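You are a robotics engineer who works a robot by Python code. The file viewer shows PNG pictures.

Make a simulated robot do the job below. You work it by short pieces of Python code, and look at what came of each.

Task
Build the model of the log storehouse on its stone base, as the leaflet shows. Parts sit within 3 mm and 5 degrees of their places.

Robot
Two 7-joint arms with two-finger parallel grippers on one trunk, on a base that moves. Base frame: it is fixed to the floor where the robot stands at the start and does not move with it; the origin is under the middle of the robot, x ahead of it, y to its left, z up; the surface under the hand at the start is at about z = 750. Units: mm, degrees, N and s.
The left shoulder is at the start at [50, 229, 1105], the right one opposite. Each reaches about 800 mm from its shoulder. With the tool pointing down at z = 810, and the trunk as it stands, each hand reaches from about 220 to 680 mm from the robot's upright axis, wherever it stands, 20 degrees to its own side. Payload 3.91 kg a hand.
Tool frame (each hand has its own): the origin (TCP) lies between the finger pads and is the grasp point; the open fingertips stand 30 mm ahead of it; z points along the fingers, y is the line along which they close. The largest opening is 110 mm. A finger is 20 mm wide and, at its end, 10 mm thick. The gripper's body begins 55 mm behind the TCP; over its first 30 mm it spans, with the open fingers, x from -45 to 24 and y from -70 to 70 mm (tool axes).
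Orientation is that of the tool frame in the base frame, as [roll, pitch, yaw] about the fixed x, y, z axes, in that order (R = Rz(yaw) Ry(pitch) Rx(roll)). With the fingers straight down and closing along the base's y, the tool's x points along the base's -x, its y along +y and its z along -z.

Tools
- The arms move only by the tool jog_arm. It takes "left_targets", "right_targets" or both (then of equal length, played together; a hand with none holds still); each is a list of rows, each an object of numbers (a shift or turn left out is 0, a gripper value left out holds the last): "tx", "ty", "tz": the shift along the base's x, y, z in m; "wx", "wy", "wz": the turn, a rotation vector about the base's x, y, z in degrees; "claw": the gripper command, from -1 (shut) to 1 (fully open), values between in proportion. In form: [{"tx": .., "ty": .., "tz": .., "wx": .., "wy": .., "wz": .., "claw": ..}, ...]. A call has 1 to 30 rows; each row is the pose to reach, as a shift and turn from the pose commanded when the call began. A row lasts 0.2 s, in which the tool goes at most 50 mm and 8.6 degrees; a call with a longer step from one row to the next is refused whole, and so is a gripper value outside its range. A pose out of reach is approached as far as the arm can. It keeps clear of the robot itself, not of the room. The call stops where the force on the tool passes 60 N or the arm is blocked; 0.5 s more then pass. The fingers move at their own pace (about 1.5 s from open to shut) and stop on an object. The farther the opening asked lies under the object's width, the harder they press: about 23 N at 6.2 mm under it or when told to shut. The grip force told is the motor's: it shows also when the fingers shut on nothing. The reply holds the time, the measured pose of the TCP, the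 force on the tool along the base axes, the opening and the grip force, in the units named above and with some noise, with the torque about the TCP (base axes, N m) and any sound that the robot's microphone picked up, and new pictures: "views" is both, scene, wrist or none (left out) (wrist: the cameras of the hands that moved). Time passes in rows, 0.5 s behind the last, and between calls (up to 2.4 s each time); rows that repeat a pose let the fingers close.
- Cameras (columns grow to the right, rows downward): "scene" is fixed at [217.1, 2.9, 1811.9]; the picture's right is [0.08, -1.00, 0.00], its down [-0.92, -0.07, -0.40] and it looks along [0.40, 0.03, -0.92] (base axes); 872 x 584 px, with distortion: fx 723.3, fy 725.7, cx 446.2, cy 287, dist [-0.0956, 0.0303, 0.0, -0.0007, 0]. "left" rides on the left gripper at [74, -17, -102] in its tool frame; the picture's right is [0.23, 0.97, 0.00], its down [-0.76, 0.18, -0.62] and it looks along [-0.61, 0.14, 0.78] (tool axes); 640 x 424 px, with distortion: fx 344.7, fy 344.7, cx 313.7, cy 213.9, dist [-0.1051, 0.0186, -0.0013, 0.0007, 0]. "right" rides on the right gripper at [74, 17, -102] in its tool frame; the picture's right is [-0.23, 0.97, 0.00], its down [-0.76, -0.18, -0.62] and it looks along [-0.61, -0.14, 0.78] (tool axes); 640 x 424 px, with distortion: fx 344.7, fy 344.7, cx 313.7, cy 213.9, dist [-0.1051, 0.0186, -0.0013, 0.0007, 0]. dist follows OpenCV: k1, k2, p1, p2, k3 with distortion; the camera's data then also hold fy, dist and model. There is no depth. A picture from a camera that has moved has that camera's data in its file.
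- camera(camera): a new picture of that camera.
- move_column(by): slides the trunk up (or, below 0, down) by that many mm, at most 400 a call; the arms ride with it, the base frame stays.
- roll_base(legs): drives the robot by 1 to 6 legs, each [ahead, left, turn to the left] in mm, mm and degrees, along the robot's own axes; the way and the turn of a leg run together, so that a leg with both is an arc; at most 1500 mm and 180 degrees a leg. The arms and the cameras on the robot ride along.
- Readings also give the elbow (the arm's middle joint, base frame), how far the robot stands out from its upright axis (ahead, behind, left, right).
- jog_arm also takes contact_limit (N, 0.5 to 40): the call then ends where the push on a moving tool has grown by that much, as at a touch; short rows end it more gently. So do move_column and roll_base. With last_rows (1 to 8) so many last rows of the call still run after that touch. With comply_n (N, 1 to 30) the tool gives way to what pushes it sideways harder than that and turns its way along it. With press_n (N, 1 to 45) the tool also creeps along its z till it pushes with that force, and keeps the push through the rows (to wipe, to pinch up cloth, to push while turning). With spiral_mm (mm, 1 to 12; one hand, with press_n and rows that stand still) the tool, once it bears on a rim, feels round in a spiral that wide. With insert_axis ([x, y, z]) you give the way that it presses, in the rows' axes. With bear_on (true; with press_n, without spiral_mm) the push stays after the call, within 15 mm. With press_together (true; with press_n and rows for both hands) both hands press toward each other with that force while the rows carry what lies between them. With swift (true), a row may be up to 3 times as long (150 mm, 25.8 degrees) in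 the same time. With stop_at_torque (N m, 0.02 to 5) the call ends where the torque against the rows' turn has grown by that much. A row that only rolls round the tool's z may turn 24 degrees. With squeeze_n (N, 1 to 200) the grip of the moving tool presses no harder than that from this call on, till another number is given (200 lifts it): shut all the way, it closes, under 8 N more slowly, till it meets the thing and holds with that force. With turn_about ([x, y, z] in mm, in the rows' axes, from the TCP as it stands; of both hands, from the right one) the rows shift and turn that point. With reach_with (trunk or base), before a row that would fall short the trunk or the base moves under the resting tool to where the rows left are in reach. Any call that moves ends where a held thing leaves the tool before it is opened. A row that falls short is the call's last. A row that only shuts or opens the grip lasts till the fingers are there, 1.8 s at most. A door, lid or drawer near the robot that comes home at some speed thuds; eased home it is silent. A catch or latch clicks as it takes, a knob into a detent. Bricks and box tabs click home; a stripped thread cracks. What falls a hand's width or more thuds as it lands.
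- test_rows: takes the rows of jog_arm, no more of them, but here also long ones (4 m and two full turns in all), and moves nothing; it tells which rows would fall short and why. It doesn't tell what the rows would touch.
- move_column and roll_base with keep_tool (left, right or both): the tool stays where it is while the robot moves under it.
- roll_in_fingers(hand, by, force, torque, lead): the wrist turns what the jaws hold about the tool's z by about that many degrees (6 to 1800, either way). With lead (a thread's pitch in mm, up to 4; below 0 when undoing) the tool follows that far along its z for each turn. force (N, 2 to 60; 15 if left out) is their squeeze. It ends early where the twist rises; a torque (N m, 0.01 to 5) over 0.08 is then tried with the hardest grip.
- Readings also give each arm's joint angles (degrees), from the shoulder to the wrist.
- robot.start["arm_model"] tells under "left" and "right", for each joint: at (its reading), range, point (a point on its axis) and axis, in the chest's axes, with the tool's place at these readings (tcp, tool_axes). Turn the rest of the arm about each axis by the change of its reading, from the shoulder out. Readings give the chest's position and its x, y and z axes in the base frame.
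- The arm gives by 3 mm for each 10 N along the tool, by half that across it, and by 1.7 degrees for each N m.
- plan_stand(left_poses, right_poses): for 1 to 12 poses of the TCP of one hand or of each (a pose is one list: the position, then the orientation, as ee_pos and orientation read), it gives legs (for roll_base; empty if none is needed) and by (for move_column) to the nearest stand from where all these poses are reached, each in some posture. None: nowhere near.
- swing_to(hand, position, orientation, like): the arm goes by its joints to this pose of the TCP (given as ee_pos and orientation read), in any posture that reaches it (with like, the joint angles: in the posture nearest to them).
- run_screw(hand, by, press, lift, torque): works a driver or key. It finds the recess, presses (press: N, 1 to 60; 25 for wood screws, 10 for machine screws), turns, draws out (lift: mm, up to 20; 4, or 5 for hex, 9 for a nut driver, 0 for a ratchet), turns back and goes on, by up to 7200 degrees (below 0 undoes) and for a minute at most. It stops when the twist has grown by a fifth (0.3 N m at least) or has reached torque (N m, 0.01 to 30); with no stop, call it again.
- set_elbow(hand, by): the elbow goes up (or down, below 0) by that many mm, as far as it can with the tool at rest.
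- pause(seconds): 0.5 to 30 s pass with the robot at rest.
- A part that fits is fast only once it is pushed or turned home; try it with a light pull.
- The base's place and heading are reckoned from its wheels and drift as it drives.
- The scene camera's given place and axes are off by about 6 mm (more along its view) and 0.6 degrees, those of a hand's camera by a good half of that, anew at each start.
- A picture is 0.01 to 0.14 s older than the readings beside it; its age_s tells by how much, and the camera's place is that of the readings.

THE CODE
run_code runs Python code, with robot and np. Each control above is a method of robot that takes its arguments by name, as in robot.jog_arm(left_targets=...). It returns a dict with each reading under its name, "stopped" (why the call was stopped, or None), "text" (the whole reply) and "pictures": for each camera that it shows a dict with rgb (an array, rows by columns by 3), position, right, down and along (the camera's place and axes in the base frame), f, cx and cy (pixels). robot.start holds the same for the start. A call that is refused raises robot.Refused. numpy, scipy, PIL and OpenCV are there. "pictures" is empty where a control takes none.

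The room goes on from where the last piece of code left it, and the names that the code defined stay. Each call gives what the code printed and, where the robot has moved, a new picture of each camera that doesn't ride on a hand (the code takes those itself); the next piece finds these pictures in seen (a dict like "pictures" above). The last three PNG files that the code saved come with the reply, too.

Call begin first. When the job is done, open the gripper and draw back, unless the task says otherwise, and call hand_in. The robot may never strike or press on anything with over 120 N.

Request:
begin()

```text
The code runs in /workdir/runs/start0.
clock: 0.0
left_ee_pos: [537.3, 205.5, 1038.5]
left_orientation: [180.0, 0.0, -179.9]
left_force: [0.4, -0.6, 0.2]
left_torque: [0.01, 0.01, -0.03]
left_opening: 110.2
left_finger_force: 0.0
left_joint angles: [99.1, 34.5, -81.6, 76.5, -85.7, 104.9, -136.8]
left_elbow: [310.6, 387.2, 1148.5]
right_ee_pos: [325.5, -137.2, 1050.9]
right_orientation: [-180.0, 0.0, -180.0]
right_force: [-0.3, 0.2, -0.2]
right_torque: [-0.02, 0.01, -0.01]
right_opening: 110.0
right_finger_force: 0.0
right_joint angles: [88.4, 37.7, -59.1, 124.3, -73.1, 115.2, -90.0]
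right_elbow: [307.7, -405.2, 1107.8]
trunk travel left (down, up): [-325.0, 178.0]
robot x, y, heading: [0.2, -1.4, -0.2]
stands out: [586.0, 295.0, 455.0, 475.0]
chest position: [-0.3, -0.3, 1105.1]
chest axes: [[1.0, 0.0, 0.0], [0.0, 1.0, 0.0], [0.0, 0.0, 1.0]]
at 0 s; pictures: scene
```

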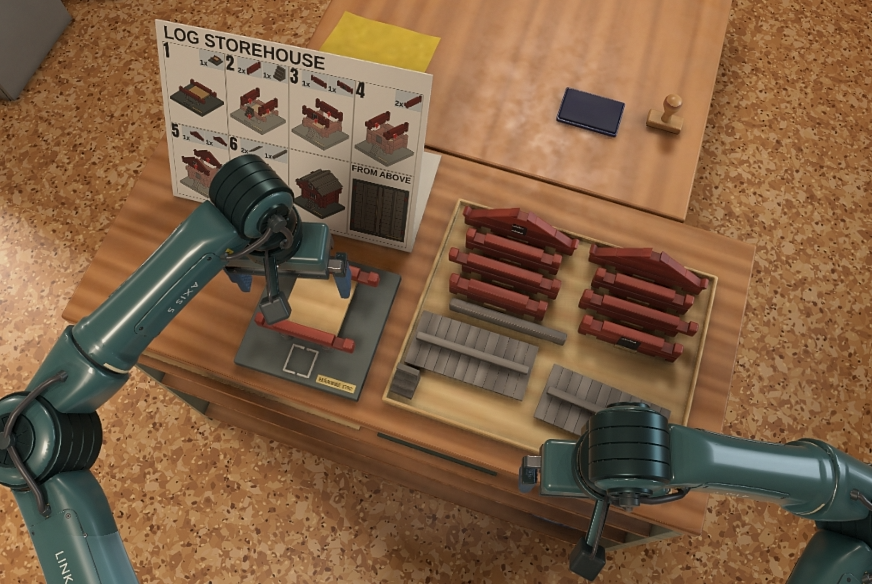

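```python
from PIL import Image
print({k:(v if k not in('pictures','text','arm_model') else '...') for k,v in robot.start.items()})
print(robot.start['arm_model'])
p=robot.start['pictures']['scene']
print({k:v for k,v in p.items() if k!='rgb'})
im=Image.fromarray(p['rgb']).crop((140,0,460,270)).resize((1280,1080),Image.LANCZOS); im.save('a.png')
r=robot.camera(camera='left'); print(r['text']); Image.fromarray(r['pictures']['left']['rgb']).save('l.png')
print({k:v for k,v in r['pictures']['left'].items() if k!='rgb'})
r=robot.camera(camera='right'); Image.fromarray(r['pictures']['right']['rgb']).save('r.png')
```

```text
{'stopped': None, 'text': '...', 'clock': 0.0, 'left_ee_pos': [537.3, 205.5, 1038.5], 'left_orientation': [180.0, 0.0, -179.9], 'left_force': [0.4, -0.6, 0.2], 'left_torque': [0.01, 0.01, -0.03], 'left_opening': 110.2, 'left_finger_force': 0.0, 'left_joint angles': [99.1, 34.5, -81.6, 76.5, -85.7, 104.9, -136.8], 'left_elbow': [310.6, 387.2, 1148.5], 'right_ee_pos': [325.5, -137.2, 1050.9], 'right_orientation': [-180.0, 0.0, -180.0], 'right_force': [-0.3, 0.2, -0.2], 'right_torque': [-0.02, 0.01, -0.01], 'right_opening': 110.0, 'right_finger_force': 0.0, 'right_joint angles': [88.4, 37.7, -59.1, 124.3, -73.1, 115.2, -90.0], 'right_elbow': [307.7, -405.2, 1107.8], 'trunk travel left (down, up)': [-325.0, 178.0], 'robot x, y, heading': [0.2, -1.4, -0.2], 'stands out': [586.0, 295.0, 455.0, 475.0], 'chest position': [-0.3, -0.3, 1105.1], 'chest axes': [[1.0, 0.0, 0.0], [0.0, 1.0, 0.0], [0.0, 0.0, 1.0]], 'pictures': '...', 'arm_model': '...'}
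{'left': {'at': [99.11, 34.47, -81.6, 76.46, -85.71, 104.89, -136.82], 'range': [[-66.0, 170.0], [-23.0, 147.0], [-147.0, 147.0], [2.0, 144.0], [-164.0, 164.0], [-115.0, 115.0], [-172.0, 172.0]], 'point': [[50.0, 164.6, 0.0], [50.0, 229.0, 0.0], [125.7, 281.6, 12.1], [312.9, 388.2, 45.1], [394.0, 339.6, 71.3], [537.9, 204.9, 123.7], [538.0, 204.9, 68.7]], 'axis': [[0.0, -1.0, 0.0], [-0.1584, 0.0, 0.9874], [-0.814, -0.566, -0.1306], [0.2383, -0.1204, -0.9637], [-0.7056, 0.6604, -0.257], [0.6833, 0.7301, 0.0002], [-0.0002, -0.0001, 1.0]], 'slides': [False, False, False, False, False, False, False], 'tcp': [538.0, 204.9, -66.3], 'tool_axes': [[-1.0, -0.0014, -0.0002], [-0.0014, 1.0, 0.0001], [0.0002, 0.0001, -1.0]]}, 'right': {'at': [88.38, 37.71, -59.05, 124.26, -73.13, 115.16, -89.98], 'range': [[-66.0, 170.0], [-23.0, 147.0], [-147.0, 147.0], [2.0, 144.0], [-164.0, 164.0], [-115.0, 115.0], [-172.0, 172.0]], 'point': [[50.0, -164.6, 0.0], [50.0, -229.0, 0.0], [123.5, -285.9, -2.1], [305.9, -405.0, 3.0], [325.1, -320.6, 49.1], [325.2, -136.0, 135.9], [325.1, -136.0, 80.9]], 'axis': [[0.0, -1.0, 0.0], [-0.0283, 0.0, -0.9996], [0.7908, -0.6116, -0.0224], [-0.2901, -0.4068, 0.8662], [0.0003, 0.9051, 0.4252], [-1.0, 0.0002, 0.0002], [-0.0002, 0.0, -1.0]], 'slides': [False, False, False, False, False, False, False], 'tcp': [325.1, -136.0, -54.1], 'tool_axes': [[-1.0, 0.0005, 0.0002], [0.0005, 1.0, 0.0], [-0.0002, 0.0, -1.0]]}}
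{'position': array([ 217.1,    2.9, 1811.9]), 'right': array([ 0.0776, -0.997 ,  0.    ]), 'down': array([-0.9151, -0.0712, -0.397 ]), 'along': array([ 0.3958,  0.0308, -0.9178]), 'f': 723.3, 'cx': 446.2, 'cy': 287.0, 'fy': 725.7, 'dist': array([-0.0956,  0.0303,  0.    , -0.0007,  0.    ]), 'model': 'radial', 'age_s': 0.101}
taken
{'position': array([ 465.3,  188.5, 1141.2]), 'right': array([-0.2289,  0.9734, -0.0013]), 'down': array([0.7615, 0.1799, 0.6227]), 'along': array([ 0.6064,  0.1415, -0.7824]), 'f': 344.7, 'cx': 313.7, 'cy': 213.9, 'fy': 344.7, 'dist': array([-0.1051,  0.0186, -0.0013,  0.0007,  0.    ]), 'model': 'radial', 'age_s': 0.026}
at 0 s; pictures: a.png, l.png, r.png
```

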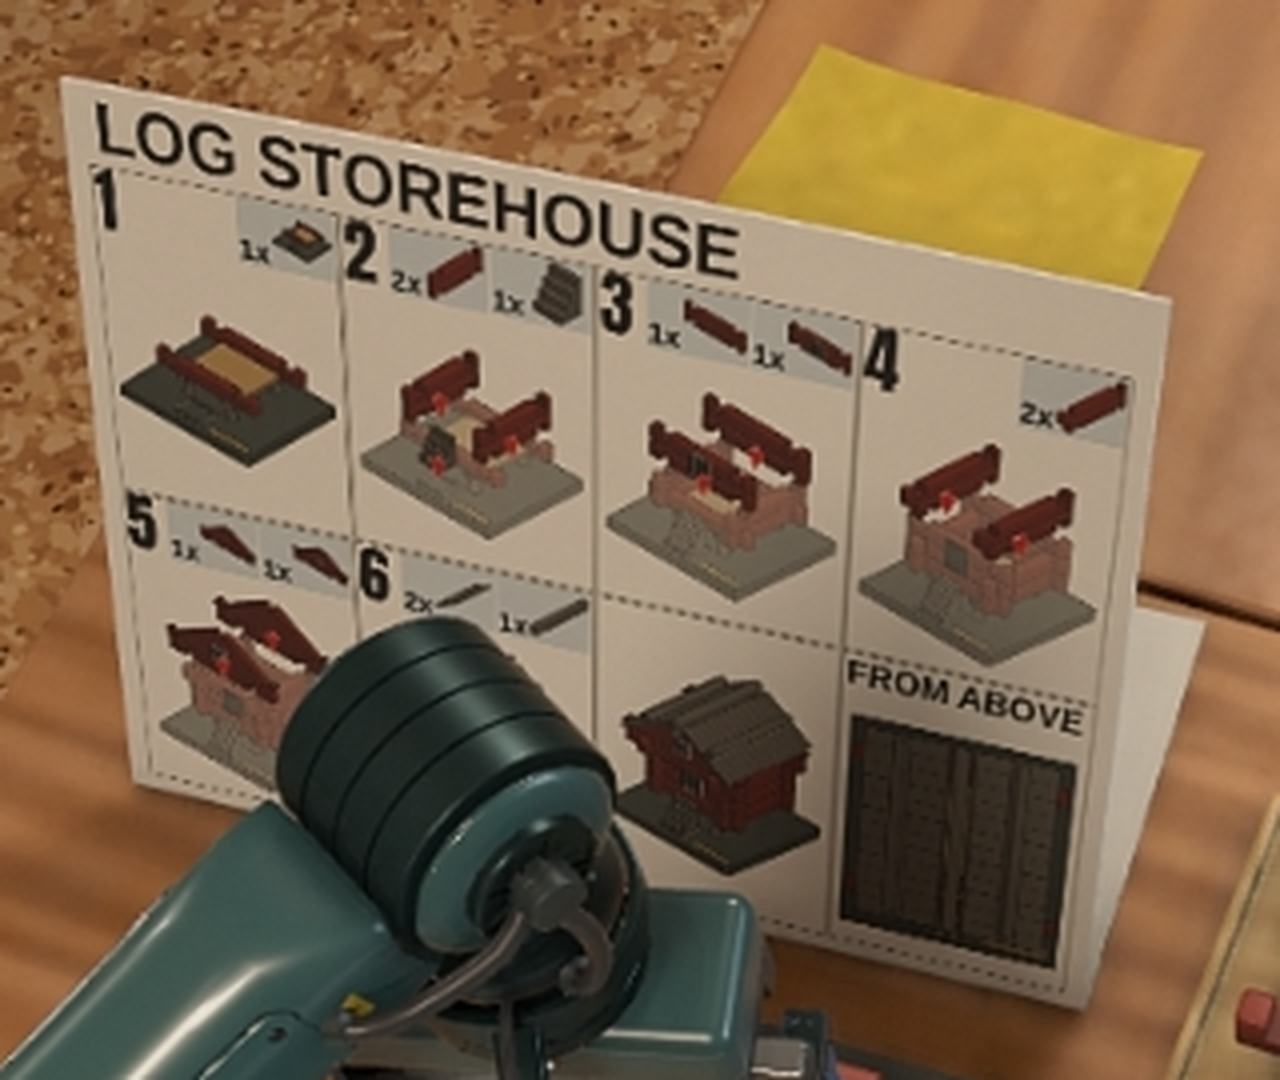

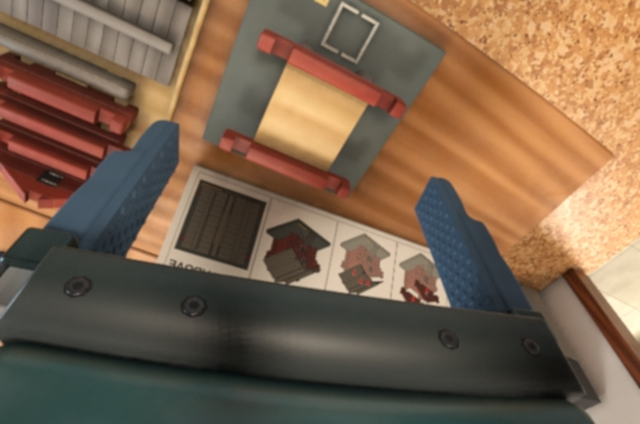

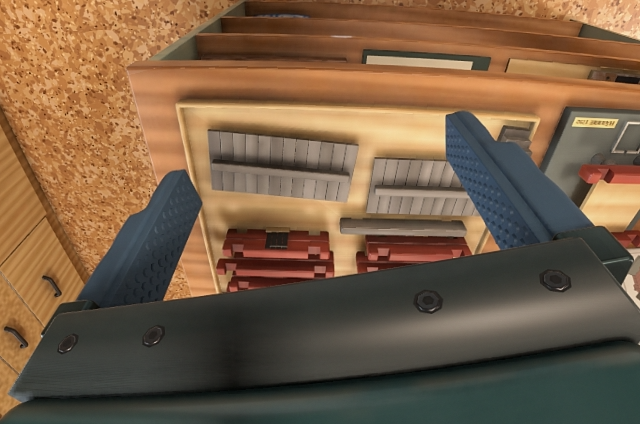

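```python
import cv2, time
from scipy.spatial.transform import Rotation as Rot
np.set_printoptions(precision=2,suppress=True,linewidth=160)
def Kd(p): return np.array([[p['f'],0,p['cx']],[0,p.get('fy',p['f']),p['cy']],[0,0,1.]]), np.array(p['dist'],float)
def Rc(p):
    M=np.array([p['right'],p['down'],p['along']],float); U,_,Vt=np.linalg.svd(M); return U@Vt
def ray(p,uv):
    K,d=Kd(p); uv=np.array(uv,float).reshape(-1,1,2)
    n=cv2.undistortPointsIter(uv,K,d,None,None,(3,100,1e-9)).reshape(-1,2)
    v=np.c_[n,np.ones(len(n))]@Rc(p); return v/np.linalg.norm(v,axis=1,keepdims=True)
def onz(p,uv,z):
    v=ray(p,uv); o=np.array(p['position'],float); t=(z-o[2])/v[:,2]; return o+v*t[:,None]
def proj(p,P):
    K,d=Kd(p); P=np.array(P,float).reshape(-1,3); c=(P-np.array(p['position']))@Rc(p).T
    return cv2.projectPoints(c,np.zeros(3),np.zeros(3),K,d)[0].reshape(-1,2)
def crop(p,box,s,name):
    a=p['rgb'] if isinstance(p,dict) else p
    im=Image.fromarray(a).crop(box); im=im.resize((int(im.width*s),int(im.height*s)),Image.LANCZOS); im.save(name); return im
S0=robot.start['pictures']['scene']
print('base',onz(S0,[(235,361),(358,399),(401,275)],760))
print('tray',onz(S0,[(384,402),(459,199),(718,277)],760))
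print('leaf bottom',onz(S0,[(173,195),(411,252),(441,155)],750))
print('table',onz(S0,[(62,317),(756,245),(703,533)],750))
crop(S0,(370,180,740,460),3.5,'a.png'); crop(S0,(220,240,420,410),5,'b.png')
```

```text
base [[523.05 350.79 760.  ]
 [479.81 155.16 760.  ]
 [685.86 111.75 760.  ]]
tray [[ 478.4   115.98  760.  ]
 [ 831.95   29.23  760.  ]
 [ 722.31 -398.58  760.  ]]
leaf bottom [[809.77 519.75 750.  ]
 [732.49 100.71 750.  ]
 [923.3   66.92 750.  ]]
table [[ 574.69  651.37  750.  ]
 [ 791.22 -471.99  750.  ]
 [ 324.34 -355.52  750.  ]]
at 0 s; pictures: a.png, b.png
```

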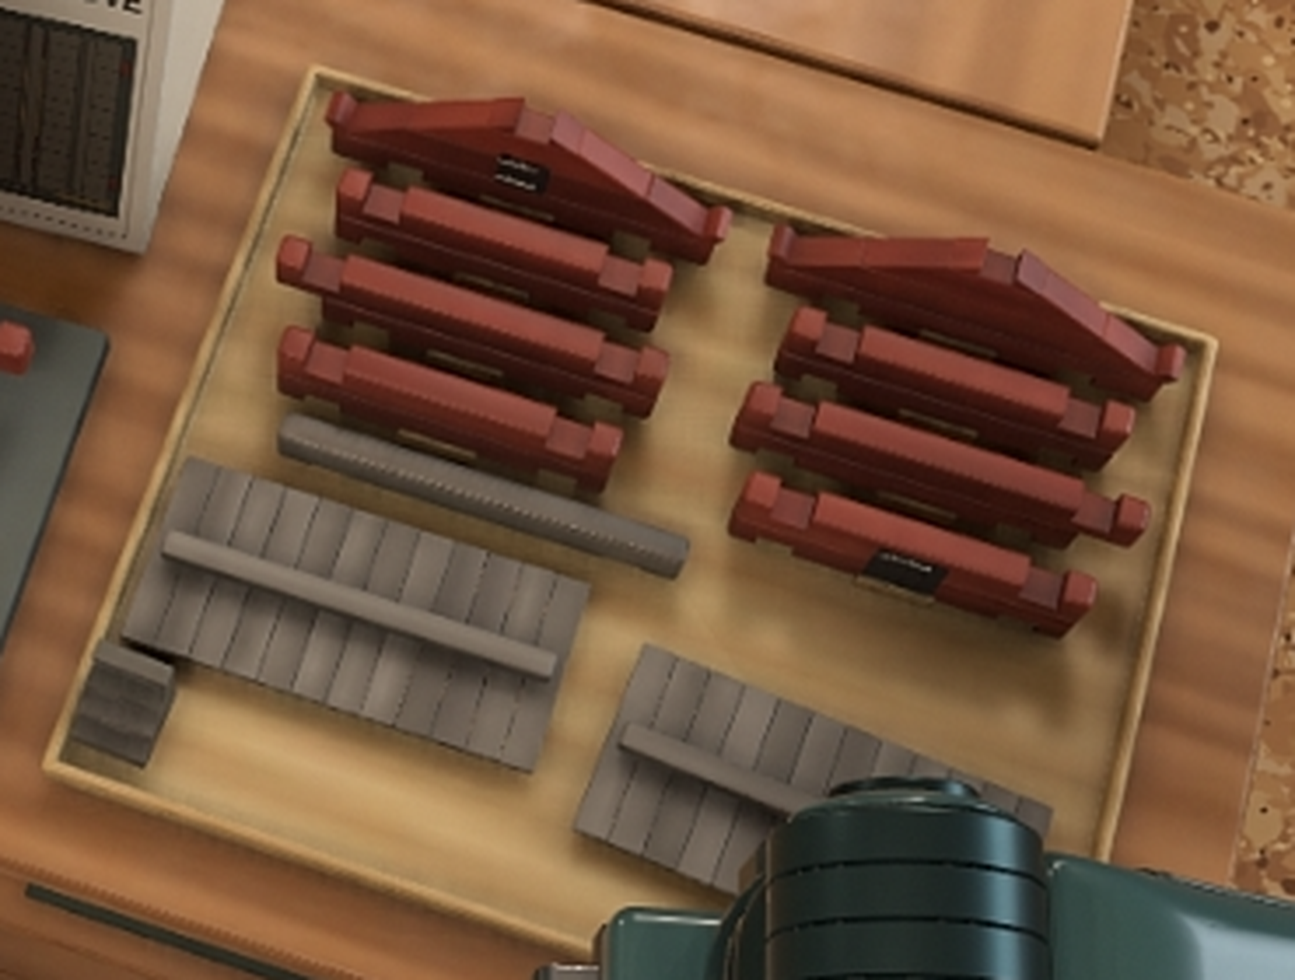

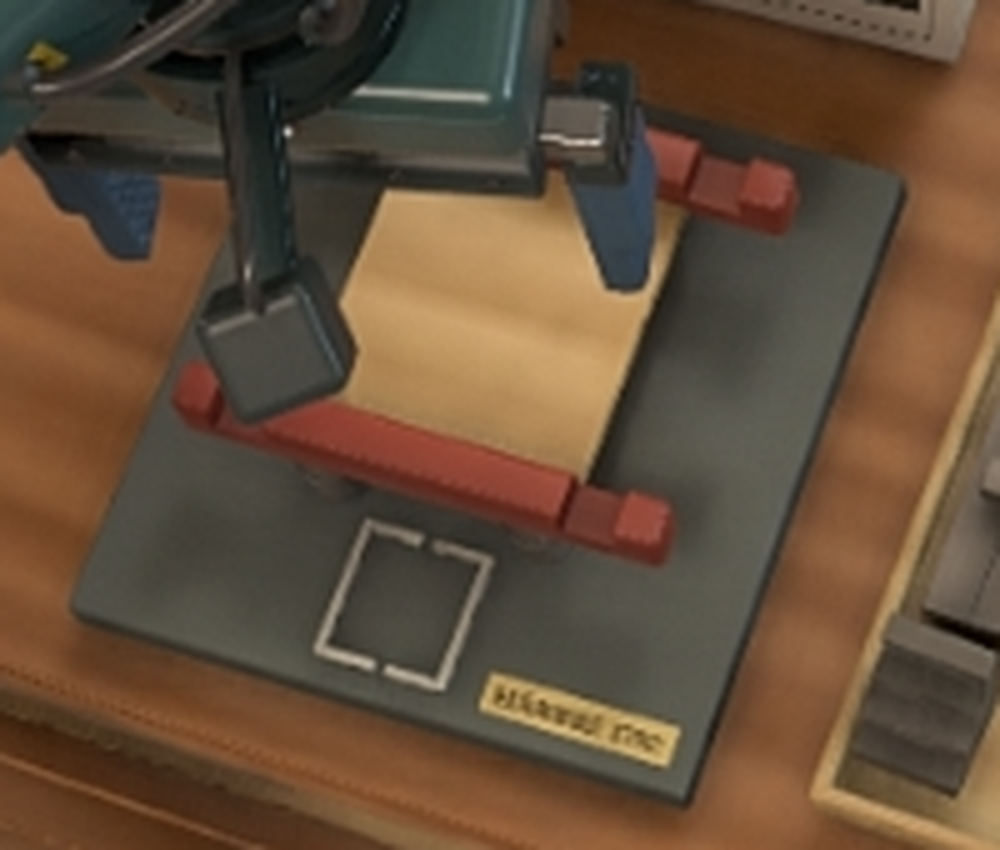

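```python
ST={'r':robot.start}
def upd(r):
    if 'left_ee_pos' in r: ST['r']=r
    return r
def pose(h,r=None):
    r=r or ST['r']; return np.array(r[h+'_ee_pos'],float), Rot.from_euler('xyz',r[h+'_orientation'],degrees=True)
def Rdown(yaw=0,pitch=0,roll=0):
    # yaw 0: closing along base y, camera on the robot's side. pitch>0: fingers lean away from the camera side (forward)
    return Rot.from_euler('z',yaw,degrees=True)*Rot.from_euler('y',-pitch,degrees=True)*Rot.from_euler('x',roll,degrees=True)*Rot.from_matrix(np.diag([-1.,1,-1]))
def mkrows(p0,R0,p1,R1,step=35,astep=7,claw=None,n=None):
    d=np.array(p1,float)-p0; w=(R1*R0.inv()).as_rotvec(degrees=True)
    n=n or max(1,int(np.ceil(max(np.linalg.norm(d)/step,np.linalg.norm(w)/astep))))
    rows=[]
    for i in range(1,n+1):
        s=i/n; row=dict(zip(('tx','ty','tz','wx','wy','wz'),[float(x) for x in list(d*s/1000)+list(w*s)]))
        if claw is not None: row['claw']=claw
        rows.append(row)
    return rows
def show(h,r=None):
    r=r or ST['r']
    print(h,'pos',r[h+'_ee_pos'],'ori',r[h+'_orientation'],'F',r[h+'_force'],'T',r[h+'_torque'],'open',r[h+'_opening'],'grip',r[h+'_finger_force'],'stop',r.get('stopped'),'t',r['clock'])
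def jog(h,rows,**kw): return upd(robot.jog_arm(**{h+'_targets':rows},**kw))
def test(h,p1,R1):
    p0,R0=pose(h); r=robot.test_rows(**{h+'_targets':mkrows(p0,R0,p1,R1,step=45,astep=8)[-30:]}); return r['text']
def goto(h,p1,R1=None,step=35,astep=7,claw=None,v=True,**kw):
    p0,R0=pose(h); R1=R0 if R1 is None else R1
    rows=mkrows(p0,R0,p1,R1,step,astep,claw)
    if len(rows)>30:
        k=int(np.ceil(len(rows)/30)); w=(R1*R0.inv()).as_rotvec()
        for i in range(1,k+1):
            r=goto(h,p0+(np.array(p1)-p0)*i/k,Rot.from_rotvec(w*i/k)*R0,step*1.1,astep*1.1,claw,v and i==k,**kw)
            if r['stopped']: print('STOP',r['stopped']); break
        return r
    r=jog(h,rows,**kw)
    if v or r['stopped']: show(h,r)
    return r
PICS={}
def snap(c,name=None,s=2,rot=True):
    p=robot.camera(camera=c)['pictures'][c]
    if c!='scene': p['tcp']=pose(c)
    if name:
        PICS[name]=p
        im=Image.fromarray(p['rgb'])
        if rot and c!='scene': im=im.rotate(180)
        im.resize((int(im.width*s),int(im.height*s)),Image.LANCZOS).save(name+'.png')
    return p
print(test('left',[620,330,980],Rdown(-11,45)))
print(test('left',[600,230,980],Rdown(-11,45)))
print(test('left',[400,420,1040],Rdown(-11,0)))
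```

```text
every row is in reach
every row is in reach
every row is in reach
at 0 s; pictures: scene
```

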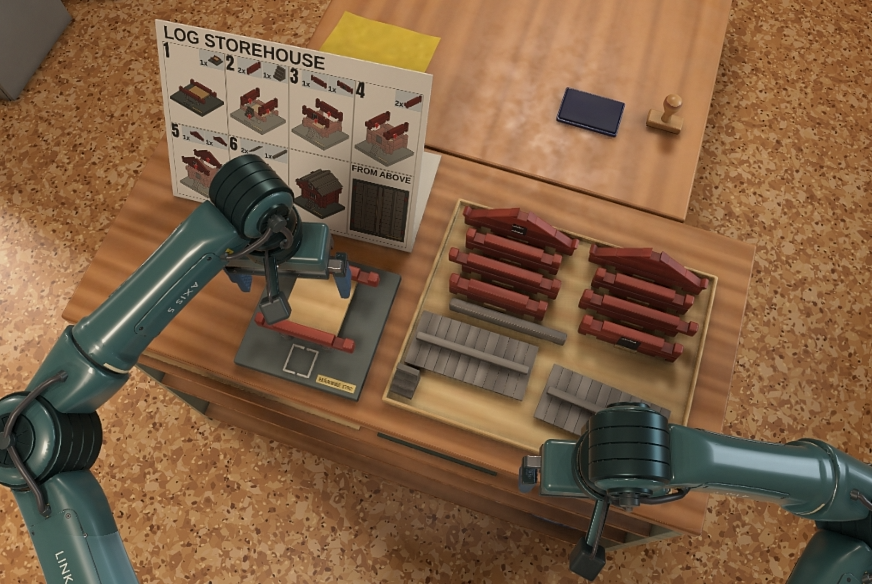

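```python
goto('left',[600,300,980],Rdown(-15,40))
snap('left','lf1')
```

```text
left pos [600.0, 300.9, 980.3] ori [179.8, 40.1, 165.0] F [-0.9, -0.2, 0.4] T [0.03, 0.0, 0.0] open 110.2 grip 0.0 stop None t 2.1
at 2 s; pictures: scene, lf1.png
```

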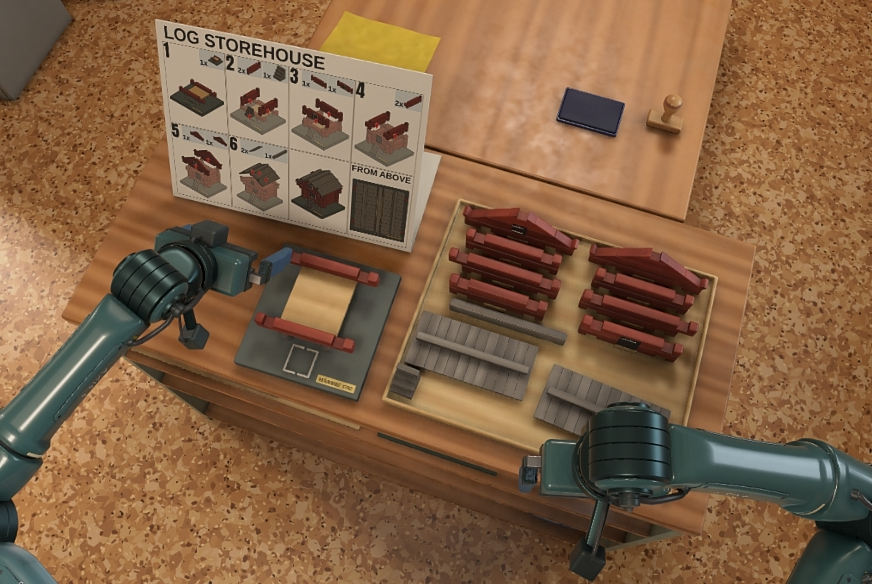

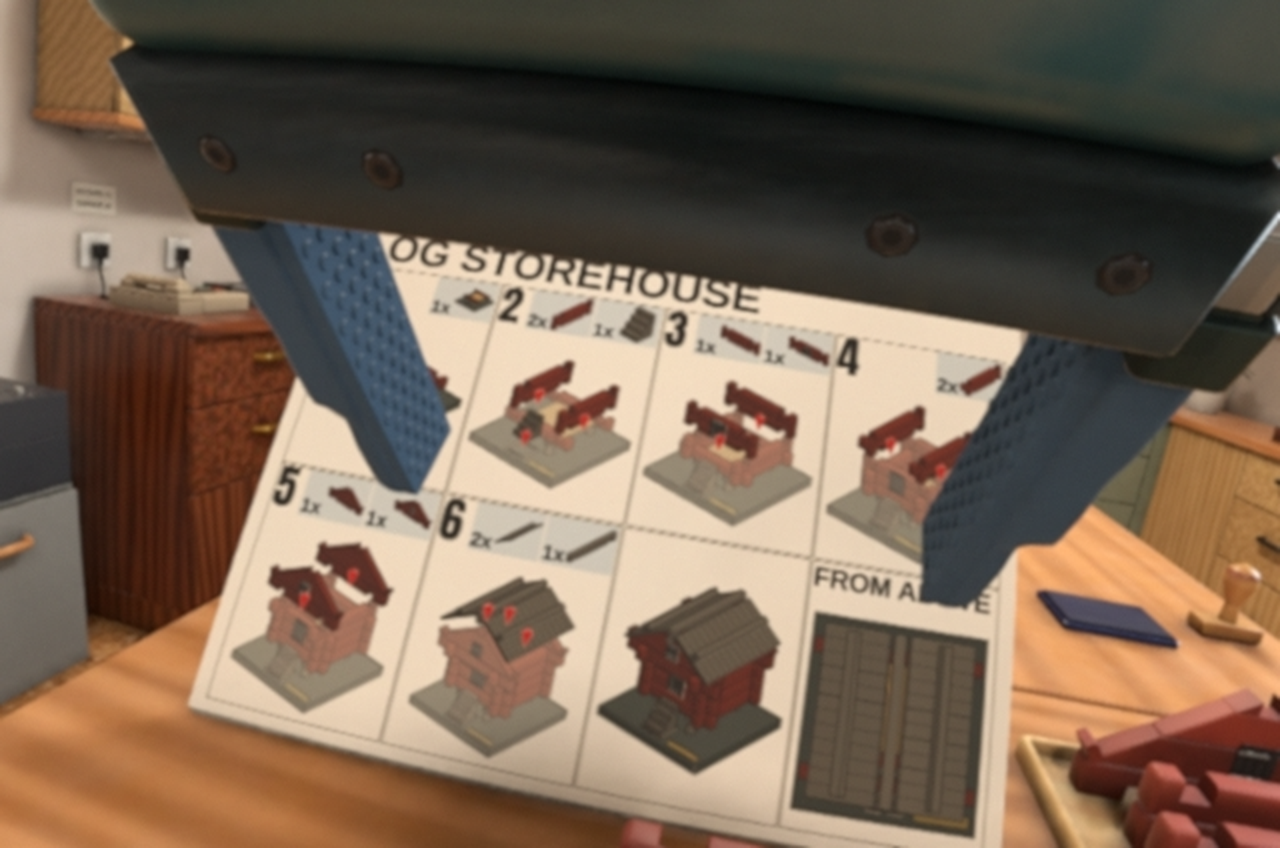

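```python
def unrot(uv,s=2): 
    uv=np.array(uv,float).reshape(-1,2); return np.c_[639-((uv[:,0]+.5)/s-.5),423-((uv[:,1]+.5)/s-.5)]
def tri(obs):
    A=np.zeros((3,3)); b=np.zeros(3); L=[]
    for p,uv in obs:
        v=ray(p,uv)[0]; M=np.eye(3)-np.outer(v,v); A+=M; b+=M@np.array(p['position']); L.append((M,np.array(p['position'])))
    X=np.linalg.solve(A,b); return X,[round(float(np.linalg.norm(M@(X-o))),1) for M,o in L]
S1=seen['scene']; p=PICS['lf1']
for a,b in [((351,162),(812,558)),((173,195),(190,708)),((289,148),(625,527)),((293,67),(664,308)),((225,53),(497,288))]:
    print(tri([(S1,a),(p,unrot(b))]))
```

```text
(array([807.46, 188.28, 880.7 ]), [7.7, 7.7])
(array([815.8 , 516.71, 741.24]), [7.0, 7.0])
(array([829.56, 286.86, 877.83]), [7.9, 7.9])
(array([895.67, 273.08, 991.33]), [4.3, 4.3])
(array([918.73, 377.65, 988.51]), [5.8, 5.8])
at 2 s; pictures: none, as the robot has not moved
```

```python
LO=np.array([829.,287,878]); Ln=np.array([-0.85,0.16,0.5]); Ln/=np.linalg.norm(Ln)
CAMT={'left':np.array([74,-17,-102.]),'right':np.array([74,17,-102.])}
def leafclear(p,R):
    pts=[p+R.apply([sx,sy,sz]) for sx,sy,sz in [(10,65,30),(-10,65,30),(10,-65,30),(-10,-65,30),(-45,70,-55),(-45,-70,-55),(-60,0,-120)]]
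    return min((q-LO)@Ln for q in pts)
def viewpose(h,T,dist,R,ang=24):
    d=R.apply([-np.sin(np.radians(ang)),-CAMT[h][1]/126*np.sin(np.radians(ang))/0.6,np.cos(np.radians(ang))]); d/=np.linalg.norm(d)
    return np.array(T)-d*dist-R.apply(CAMT[h])
R=Rdown(-15,38)
for T in [(868,330,925),(850,230,925),(832,130,925),(820,440,810),(800,340,810),(780,240,810),(762,150,810)]:
    q=viewpose('left',T,200,R); print(q,leafclear(q,R),test('left',q,R))
```

```text
[814.81 342.99 983.69] 38.18232592279325 left hand would fall short: row 3, 4, 5 (row 3: joint 7 at its end (1 is at the shoulder); short by 45.0 mm and 1.0 degrees; no clear posture reaches the last pose from here; it does with the base 200.0 mm ahead and 0.0 to the left; with reach_with the robot looks for a place from which the rows are in reach)
[796.81 242.99 983.69] 37.481659973665344 left hand would fall short: row 4, 5 (row 4: joint 7 at its end (1 is at the shoulder); short by 39.0 mm and 0.0 degrees; no clear posture reaches the last pose from here; it does with the base 100.0 mm ahead and 0.0 to the left; with reach_with the robot looks for a place from which the rows are in reach)
[778.81 142.99 983.69] 36.78099402453743 left hand would fall short: row 6 (row 6: joint 7 at its end (1 is at the shoulder); short by 29.0 mm and 0.0 degrees; no clear posture reaches the last pose from here; it does with the base 100.0 mm ahead and 0.0 to the left; it does with the tool turned by [-8.0, -29.0, 0.0] degrees about the base axes; with reach_with the robot looks for a place from which the rows are in reach)
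[766.81 452.99 868.69] 39.08318214310055 left hand would fall short: row 2, 3, 4, 5, 6 (row 2: joint 7 at its end (1 is at the shoulder); short by 4.0 mm and 0.0 degrees; no clear posture reaches the last pose from here; it does with the base 100.0 mm ahead and 0.0 to the left and the trunk moved by -150.0; with reach_with the robot looks for a place from which the rows are in reach)
[746.81 352.99 868.69] 40.08413349899756 left hand would fall short: row 3, 4, 5 (row 3: joint 7 at its end (1 is at the shoulder); short by 15.0 mm and 0.0 degrees; another posture of the arm reaches the last pose; with reach_with the robot looks for a place from which the rows are in reach)
[726.81 252.99 868.69] 41.08508485489456 left hand would fall short: row 4 (row 4: joint 7 at its end (1 is at the shoulder); short by 6.0 mm and 0.0 degrees; another posture of the arm reaches the last pose; with reach_with the robot looks for a place from which the rows are in reach)
[708.81 162.99 868.69] 41.98594107520185 every row is in reach
at 2 s; pictures: scene
```

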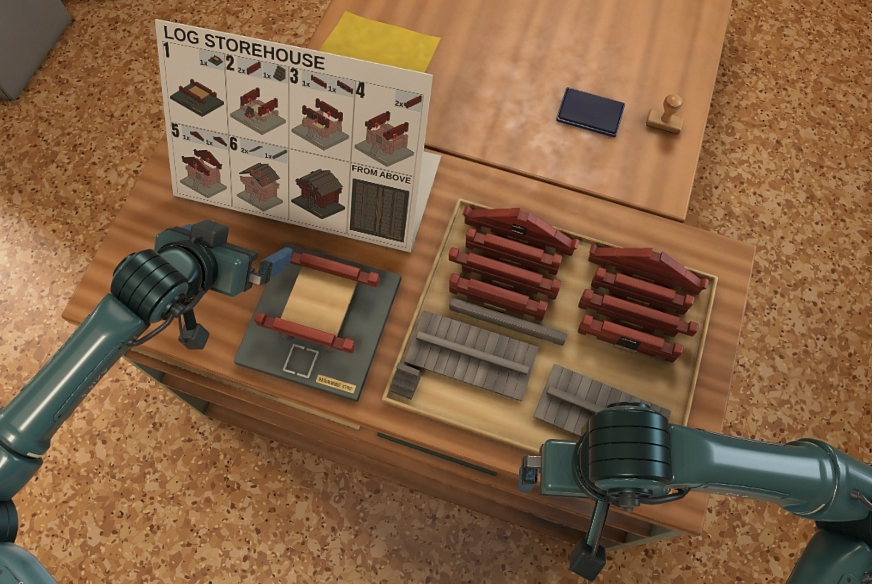

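```python
AM=robot.start['arm_model']
def fk(h,q,full=False):
    m=AM[h]; R=np.eye(3); t=np.zeros(3); pts=[];ax=[]
    for i in range(7):
        a=np.array(m['axis'][i]); a=a/np.linalg.norm(a); c=np.array(m['point'][i])
        pts.append(R@c+t); ax.append(R@a)
        Ri=Rot.from_rotvec(a*np.radians(q[i]-m['at'][i])).as_matrix()
        t=R@(c-Ri@c)+t; R=R@Ri
    P=R@np.array(m['tcp'])+t; Rt=R@np.array(m['tool_axes']).T
    return (P,Rt,np.array(pts),np.array(ax)) if full else (P,Rt)
r=ST['r']; print(r['text'])
P,Rt=fk('left',r['left_joint angles']); print(P+r['chest position'],Rot.from_matrix(Rt).as_euler('xyz',degrees=True))
print(test('right',[300,-200,1050],Rdown(0,-45)))
```

```text
clock: 2.1
left_ee_pos: [600.0, 300.9, 980.3]
left_orientation: [179.8, 40.1, 165.0]
left_force: [-0.9, -0.2, 0.4]
left_torque: [0.03, 0.0, 0.0]
left_opening: 110.2
left_finger_force: 0.0
left_joint angles: [84.6, 59.0, -78.9, 94.4, -107.4, 59.2, -156.6]
left_elbow: [226.9, 484.9, 1092.2]
right_ee_pos: [325.5, -137.2, 1050.9]
right_orientation: [-180.0, 0.0, -180.0]
right_force: [0.2, -0.5, 0.6]
right_torque: [-0.04, -0.01, 0.03]
right_opening: 110.0
right_finger_force: 0.1
right_joint angles: [88.4, 37.7, -59.1, 124.3, -73.1, 115.2, -90.0]
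right_elbow: [307.7, -405.2, 1107.8]
left joints allow a turn about the tool's z of: [10.0, -360.0]
trunk travel left (down, up): [-325.0, 178.0]
robot x, y, heading: [0.2, -1.4, -0.2]
stands out: [642.0, 295.0, 550.0, 475.0]
chest position: [-0.3, -0.3, 1105.1]
chest axes: [[1.0, 0.0, 0.0], [0.0, 1.0, -0.0001], [0.0, 0.0001, 1.0]]
[599.91 298.72 981.16] [179.77  40.16 164.96]
every row is in reach
at 2 s; pictures: scene
```

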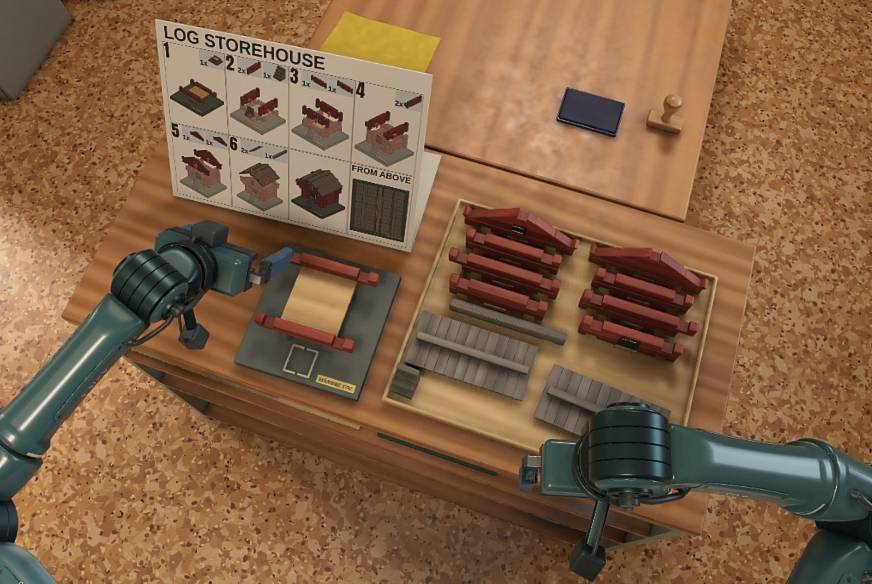

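```python
goto('right',[330,-200,1050],Rdown(0,-40))
p=snap('right','rb')
```

```text
right pos [330.8, -198.6, 1051.1] ori [179.7, -40.0, -179.8] F [0.9, 0.3, 0.1] T [-0.03, 0.03, 0.03] open 110.0 grip 0.1 stop None t 3.8
at 4 s; pictures: scene, rb.png
```

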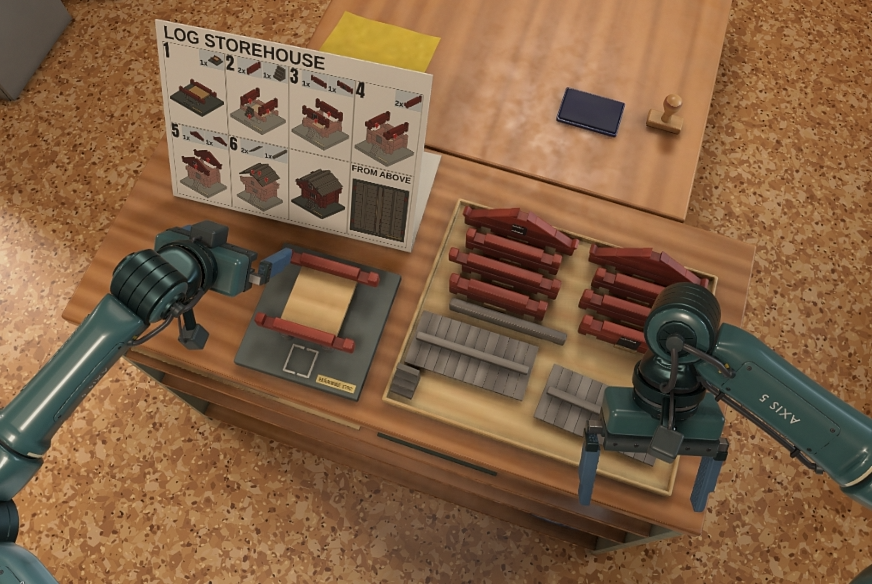

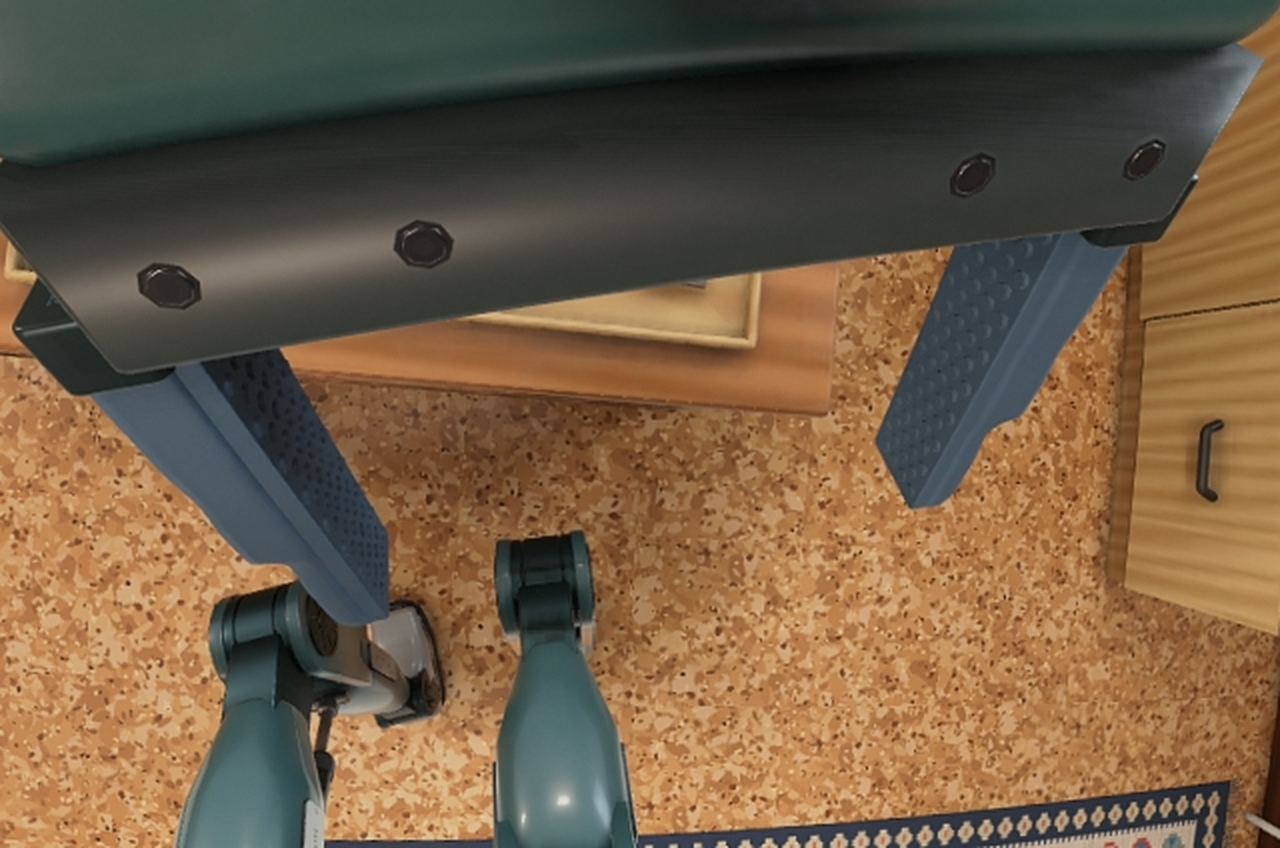

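```python
p=PICS['rb']; print(p['position'])
for z in (300,400,500,600): print(z,onz(p,unrot([(545,535),(260,590)]),z))
print('foot',onz(p,unrot([(410,602),(410,720)]),20))
print('edge',onz(p,unrot([(828,415),(300,372)]),750))
print('cabinet right',onz(p,unrot([(1125,588),(1275,632),(1130,250)]),0))
goto('right',[330,-200,1050],Rdown(0,0))
```

```text
[ 338.7 -183.  1173.8]
300 [[ 184.07 -145.25  300.  ]
 [ 184.44  211.87  300.  ]]
400 [[ 201.76 -149.57  400.  ]
 [ 202.09  166.68  400.  ]]
500 [[ 219.46 -153.89  500.  ]
 [ 219.75  121.49  500.  ]]
600 [[ 237.16 -158.21  600.  ]
 [ 237.4    76.3   600.  ]]
foot [[  68.56  104.6    20.  ]
 [-128.39  146.02   20.  ]]
edge [[ 303.38 -356.57  750.  ]
 [ 387.21  -39.91  750.  ]]
cabinet right [[ -224.08 -1248.46     0.  ]
 [ -427.83 -1646.72     0.  ]
 [  453.84 -1377.84     0.  ]]
right pos [330.0, -200.5, 1049.4] ori [-179.8, 0.0, 179.8] F [-0.3, -0.2, -0.8] T [0.0, 0.05, 0.01] open 110.0 grip 0.2 stop None t 5.5
at 5 s; pictures: scene
```

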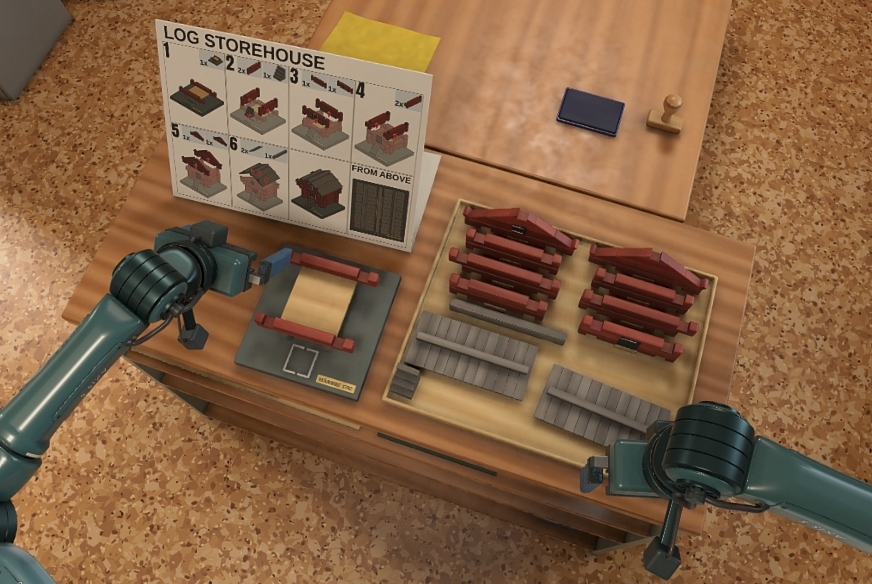

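```python
from scipy.optimize import least_squares
S1=seen['scene']
def c2s(uv): return np.array(uv)/3.5+np.array([370,180])
G={'gabL':onz(S1,c2s([(538,120)]),810)[0],'gabR':onz(S1,c2s([(1003,260)]),810)[0],
'L3':onz(S1,c2s([(505,228)]),790)[0],'L2':onz(S1,c2s([(475,298)]),790)[0],'L1':onz(S1,c2s([(450,388)]),790)[0],
'R3':onz(S1,c2s([(968,368)]),790)[0],'R2':onz(S1,c2s([(952,447)]),790)[0],'R1':onz(S1,c2s([(925,535)]),790)[0],
'ridge':onz(S1,c2s([(485,490)]),770)[0],'roofL':onz(S1,c2s([(360,602)]),775)[0],'roofR':onz(S1,[(605,408)],775)[0],'steps':onz(S1,c2s([(135,665)]),785)[0],
'house':onz(S1,[(320,300)],790)[0]}
Tt=Rot.from_euler('z',-13,degrees=True)
for k,v in G.items(): print(k,v,Tt.inv().apply(v))
def ik(h,P,R,q0,margin=4,w0=0.003):
    rg=np.array(AM[h]['range']); lo=rg[:,0]+margin; hi=rg[:,1]-margin; Rm=R.as_matrix(); q0=np.clip(np.array(q0,float),lo+.1,hi-.1)
    def f(q):
        p,r=fk(h,q); return np.r_[p-P,3*Rot.from_matrix(r@Rm.T).as_rotvec(degrees=True),w0*(q-q0)]
    s=least_squares(f,q0,bounds=(lo,hi),max_nfev=60); return s.x,np.linalg.norm(s.fun[:6])
for k in ['gabR','gabL','R1','roofR','steps','house']:
  for yaw in (90,-90,0):
    Pt=Tt.inv().apply(G[k])+[0,0,20]-np.array([130,229,1105])
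    q,e=ik('right',Pt,Rdown(yaw),[60,30,-50,70,-70,80,-90-yaw*0]); print(k,yaw,q.round(0),round(e,1))
```

```text
gabL [783.15 -76.   810.  ] [780.17 102.11 810.  ]
gabR [ 729.5  -284.95  810.  ] [ 774.91 -113.55  810.  ]
L3 [737.77 -64.55 790.  ] [733.38 103.07 790.  ]
L2 [701.93 -52.56 790.  ] [695.76 106.69 790.  ]
L1 [657.61 -43.55 790.  ] [650.55 105.5  790.  ]
R3 [ 685.05 -272.85  790.  ] [ 728.87 -111.75  790.  ]
R2 [ 646.7  -264.55  790.  ] [ 689.64 -112.29  790.  ]
R1 [ 604.89 -251.63  790.  ] [ 645.99 -109.11  790.  ]
ridge [618.81 -62.23 770.  ] [616.95  78.57 770.  ]
roofL [561.45 -10.55 775.  ] [549.43 116.02 775.  ]
roofR [ 490.13 -209.59  775.  ] [524.72 -93.97 775.  ]
steps [523.   82.4 785. ] [491.06 197.94 785.  ]
house [621.23 228.2  790.  ] [553.97 362.09 790.  ]
gabR 90 [ 103.   39. -143.   85. -135.   28. -168.] 139.2
gabR -90 [  81.   14.  -78.    8. -101.   83.  -97.] 0.2
gabR 0 [  83.   28.  -94.   37.  -90.   78. -168.] 16.7
gabL 90 [ 106.   13. -143.   82. -109.   32. -168.] 115.4
gabL -90 [  81.   -6.  -80.    8. -102.   82.  -77.] 2.3
gabL 0 [  82.   -6.  -88.    8.  -94.   82. -166.] 2.3
R1 90 [ 107.   47. -143.  107. -131.   47. -168.] 113.5
R1 -90 [  61.   50.  -65.   81. -108.   89.  -63.] 0.0
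R1 0 [  67.   52.  -74.   81. -104.   86. -152.] 0.0
roofR 90 [ 107.   53. -143.  125. -129.   61. -168.] 87.6
roofR -90 [  46.   66.  -60.  111. -109.   85.  -49.] 0.0
roofR 0 [  53.   68.  -68.  111. -107.   83. -138.] 0.0
steps 90 [ 109.    7. -132.  113.  -90.   48. -168.] 14.8
steps -90 [  56.   21.  -74.  109. -120.  102.   -9.] 0.0
steps 0 [  66.   22.  -85.  110. -113.   93.  -95.] 0.0
house 90 [  96.  -12. -117.   81.  -90.   61. -168.] 42.5
house -90 [  69.  -11.  -82.   67. -114.   92.  -14.] 0.0
house 0 [  74.  -10.  -89.   67. -107.   87. -103.] 0.0
at 5 s; pictures: none, as the robot has not moved
```

```python
goto('left',[430,330,1050],Rdown(-20,15))
r=upd(robot.roll_base(legs=[[0,0,-13],[0,215,0],[110,0,0]],contact_limit=15)); print(r['text'])
```

```text
left pos [427.8, 326.0, 1049.3] ori [-180.0, 15.3, 159.7] F [-0.7, 0.4, 0.4] T [0.0, -0.02, 0.01] open 110.2 grip 0.1 stop None t 7.2
clock: 18.6
left_ee_pos: [629.5, 409.8, 1050.3]
left_orientation: [-179.8, 15.0, 146.7]
left_force: [0.9, 0.4, 0.1]
left_torque: [0.02, 0.0, 0.0]
left_opening: 110.2
left_finger_force: 0.1
left_joint angles: [95.8, 72.0, -72.4, 112.1, -84.6, 96.7, -159.1]
left_elbow: [414.0, 660.2, 1126.5]
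right_ee_pos: [413.9, -81.3, 1048.3]
right_orientation: [-179.8, 0.1, 166.7]
right_force: [-0.4, -0.3, -0.1]
right_torque: [0.0, -0.01, -0.02]
right_opening: 110.0
right_finger_force: 0.0
right_joint angles: [115.3, 56.2, -89.8, 126.4, -66.0, 98.6, -107.9]
right_elbow: [245.1, -322.4, 1188.8]
trunk travel left (down, up): [-326.0, 177.0]
robot x, y, heading: [138.5, 186.7, -13.1]
stands out: [466.0, 295.0, 584.0, 534.0]
chest position: [138.3, 189.1, 1105.1]
chest axes: [[0.9739, -0.2268, 0.0], [0.2268, 0.9739, 0.0], [0.0, 0.0, 1.0]]
stops so far: 1
stopped in leg 3: the robot was blocked (the scanner: something stands in the base's way); the commanded pose is now the measured one
at 19 s; pictures: scene
```

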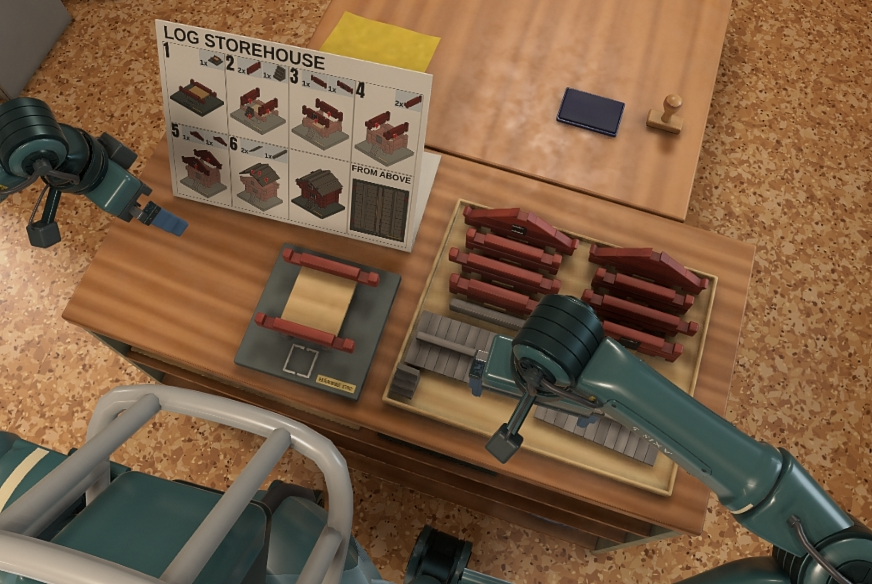

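```python
for yaw in (-30,-45):
  R=Rdown(yaw,38)
  for T in [(868,330,925),(850,230,925),(832,130,925),(820,440,810),(800,340,810),(780,240,810),(762,150,810)]:
    q=viewpose('left',T,200,R); print(yaw,q,leafclear(q,R).round(),test('left',q,R)[:130])
R=Rdown(0,38)
for T in [(868,330,925),(850,230,925),(832,130,925),(820,440,810),(800,340,810),(780,240,810),(762,150,810)]:
    q=viewpose('right',T,200,R); print('R',q,leafclear(q,R).round(),test('right',q,R)[:130])
```

```text
-30 [819.98 356.32 983.69] 23.0 every row is in reach
-30 [801.98 256.32 983.69] 22.0 every row is in reach
-30 [783.98 156.32 983.69] 21.0 every row is in reach
-30 [771.98 466.32 868.69] 24.0 left hand would fall short: row 6 (row 6: joint 7 at its end (1 is at the shoulder); short by 11.0 mm and 2.0 degrees; another pos
-30 [751.98 366.32 868.69] 25.0 every row is in reach
-30 [731.98 266.32 868.69] 26.0 every row is in reach
-30 [713.98 176.32 868.69] 27.0 every row is in reach
-45 [828.43 367.85 983.69] 7.0 left hand would fall short: row 3, 4, 5 (row 3: joint 7 at its end (1 is at the shoulder); short by 31.0 mm and 4.0 degrees; anoth
-45 [810.43 267.85 983.69] 6.0 left hand would fall short: row 6 (row 6: joint 7 at its end (1 is at the shoulder); short by 37.0 mm and 4.0 degrees; another pos
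-45 [792.43 167.85 983.69] 6.0 every row is in reach
-45 [780.43 477.85 868.69] 8.0 left hand would fall short: row 3, 4, 5, 6 (row 3: joint 7 at its end (1 is at the shoulder); short by 42.0 mm and 4.0 degrees; an
-45 [760.43 377.85 868.69] 9.0 left hand would fall short: row 5, 6 (row 5: joint 7 at its end (1 is at the shoulder); short by 40.0 mm and 5.0 degrees; another 
-45 [740.43 277.85 868.69] 10.0 every row is in reach
-45 [722.43 187.85 868.69] 11.0 every row is in reach
R [813.25 331.22 983.69] 32.0 right hand would fall short: row 11, 12, 13 (row 11: joint 2 at its end (1 is at the shoulder); short by 25.0 mm and 2.0 degrees; 
R [795.25 231.22 983.69] 31.0 right hand would fall short: row 12 (row 12: joint 2 at its end (1 is at the shoulder); short by 17.0 mm and 1.0 degrees; no clear
R [777.25 131.22 983.69] 30.0 every row is in reach
R [765.25 441.22 868.69] 33.0 right hand would fall short: row 11, 12, 13, 14, 15 (row 11: joint 2 at its end (1 is at the shoulder); short by 12.0 mm and 1.0 d
R [745.25 341.22 868.69] 34.0 right hand would fall short: row 12, 13 (row 12: joint 2 at its end (1 is at the shoulder); short by 36.0 mm and 3.0 degrees; no c
R [725.25 241.22 868.69] 35.0 every row is in reach
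R [707.25 151.22 868.69] 36.0 every row is in reach
at 19 s; pictures: scene
```

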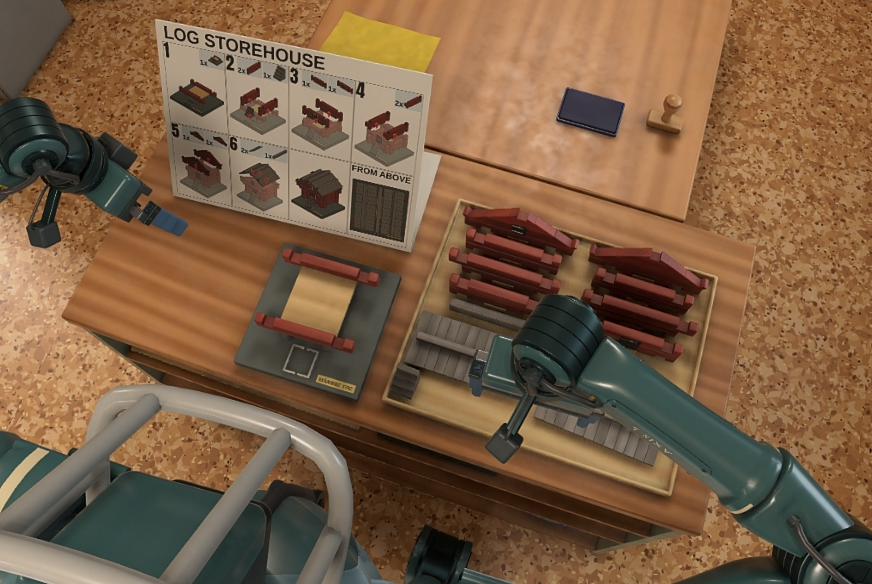

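```python
def multi(c,name,n=4,s=2.2):
    ps=[snap(c) for i in range(n)]; p=ps[-1]; p['rgb']=np.mean([q['rgb'].astype(float) for q in ps],0).round().astype(np.uint8); PICS[name]=p
    a=p['rgb'][::-1,::-1][120:]; im=Image.fromarray(a.copy()); im.resize((int(im.width*s),int(im.height*s)),Image.LANCZOS).save(name+'.png'); return p
R=Rdown(-20,38)
for i,T in enumerate([(868,345,925),(850,245,925),(832,145,925)]):
    q=viewpose('left',T,210,R); print(leafclear(q,R)); goto('left',q,R); multi('left','u%d'%i)
```

```text
45.52533302945497
left pos [808.5, 364.8, 986.5] ori [179.7, 38.0, 159.8] F [-0.7, 0.2, 0.1] T [-0.01, 0.01, -0.02] open 110.2 grip 0.0 stop None t 20.4
44.82466708032706
left pos [789.9, 264.3, 990.8] ori [-179.8, 38.1, 160.3] F [-0.7, 0.9, 0.1] T [0.0, -0.02, -0.01] open 110.2 grip 0.0 stop None t 21.5
44.12400113119916
left pos [771.2, 165.3, 986.3] ori [-179.7, 38.1, 160.3] F [0.4, 0.1, -0.1] T [-0.01, 0.04, 0.01] open 110.2 grip 0.1 stop None t 22.5
at 22 s; pictures: scene, u0.png, u1.png, u2.png
```

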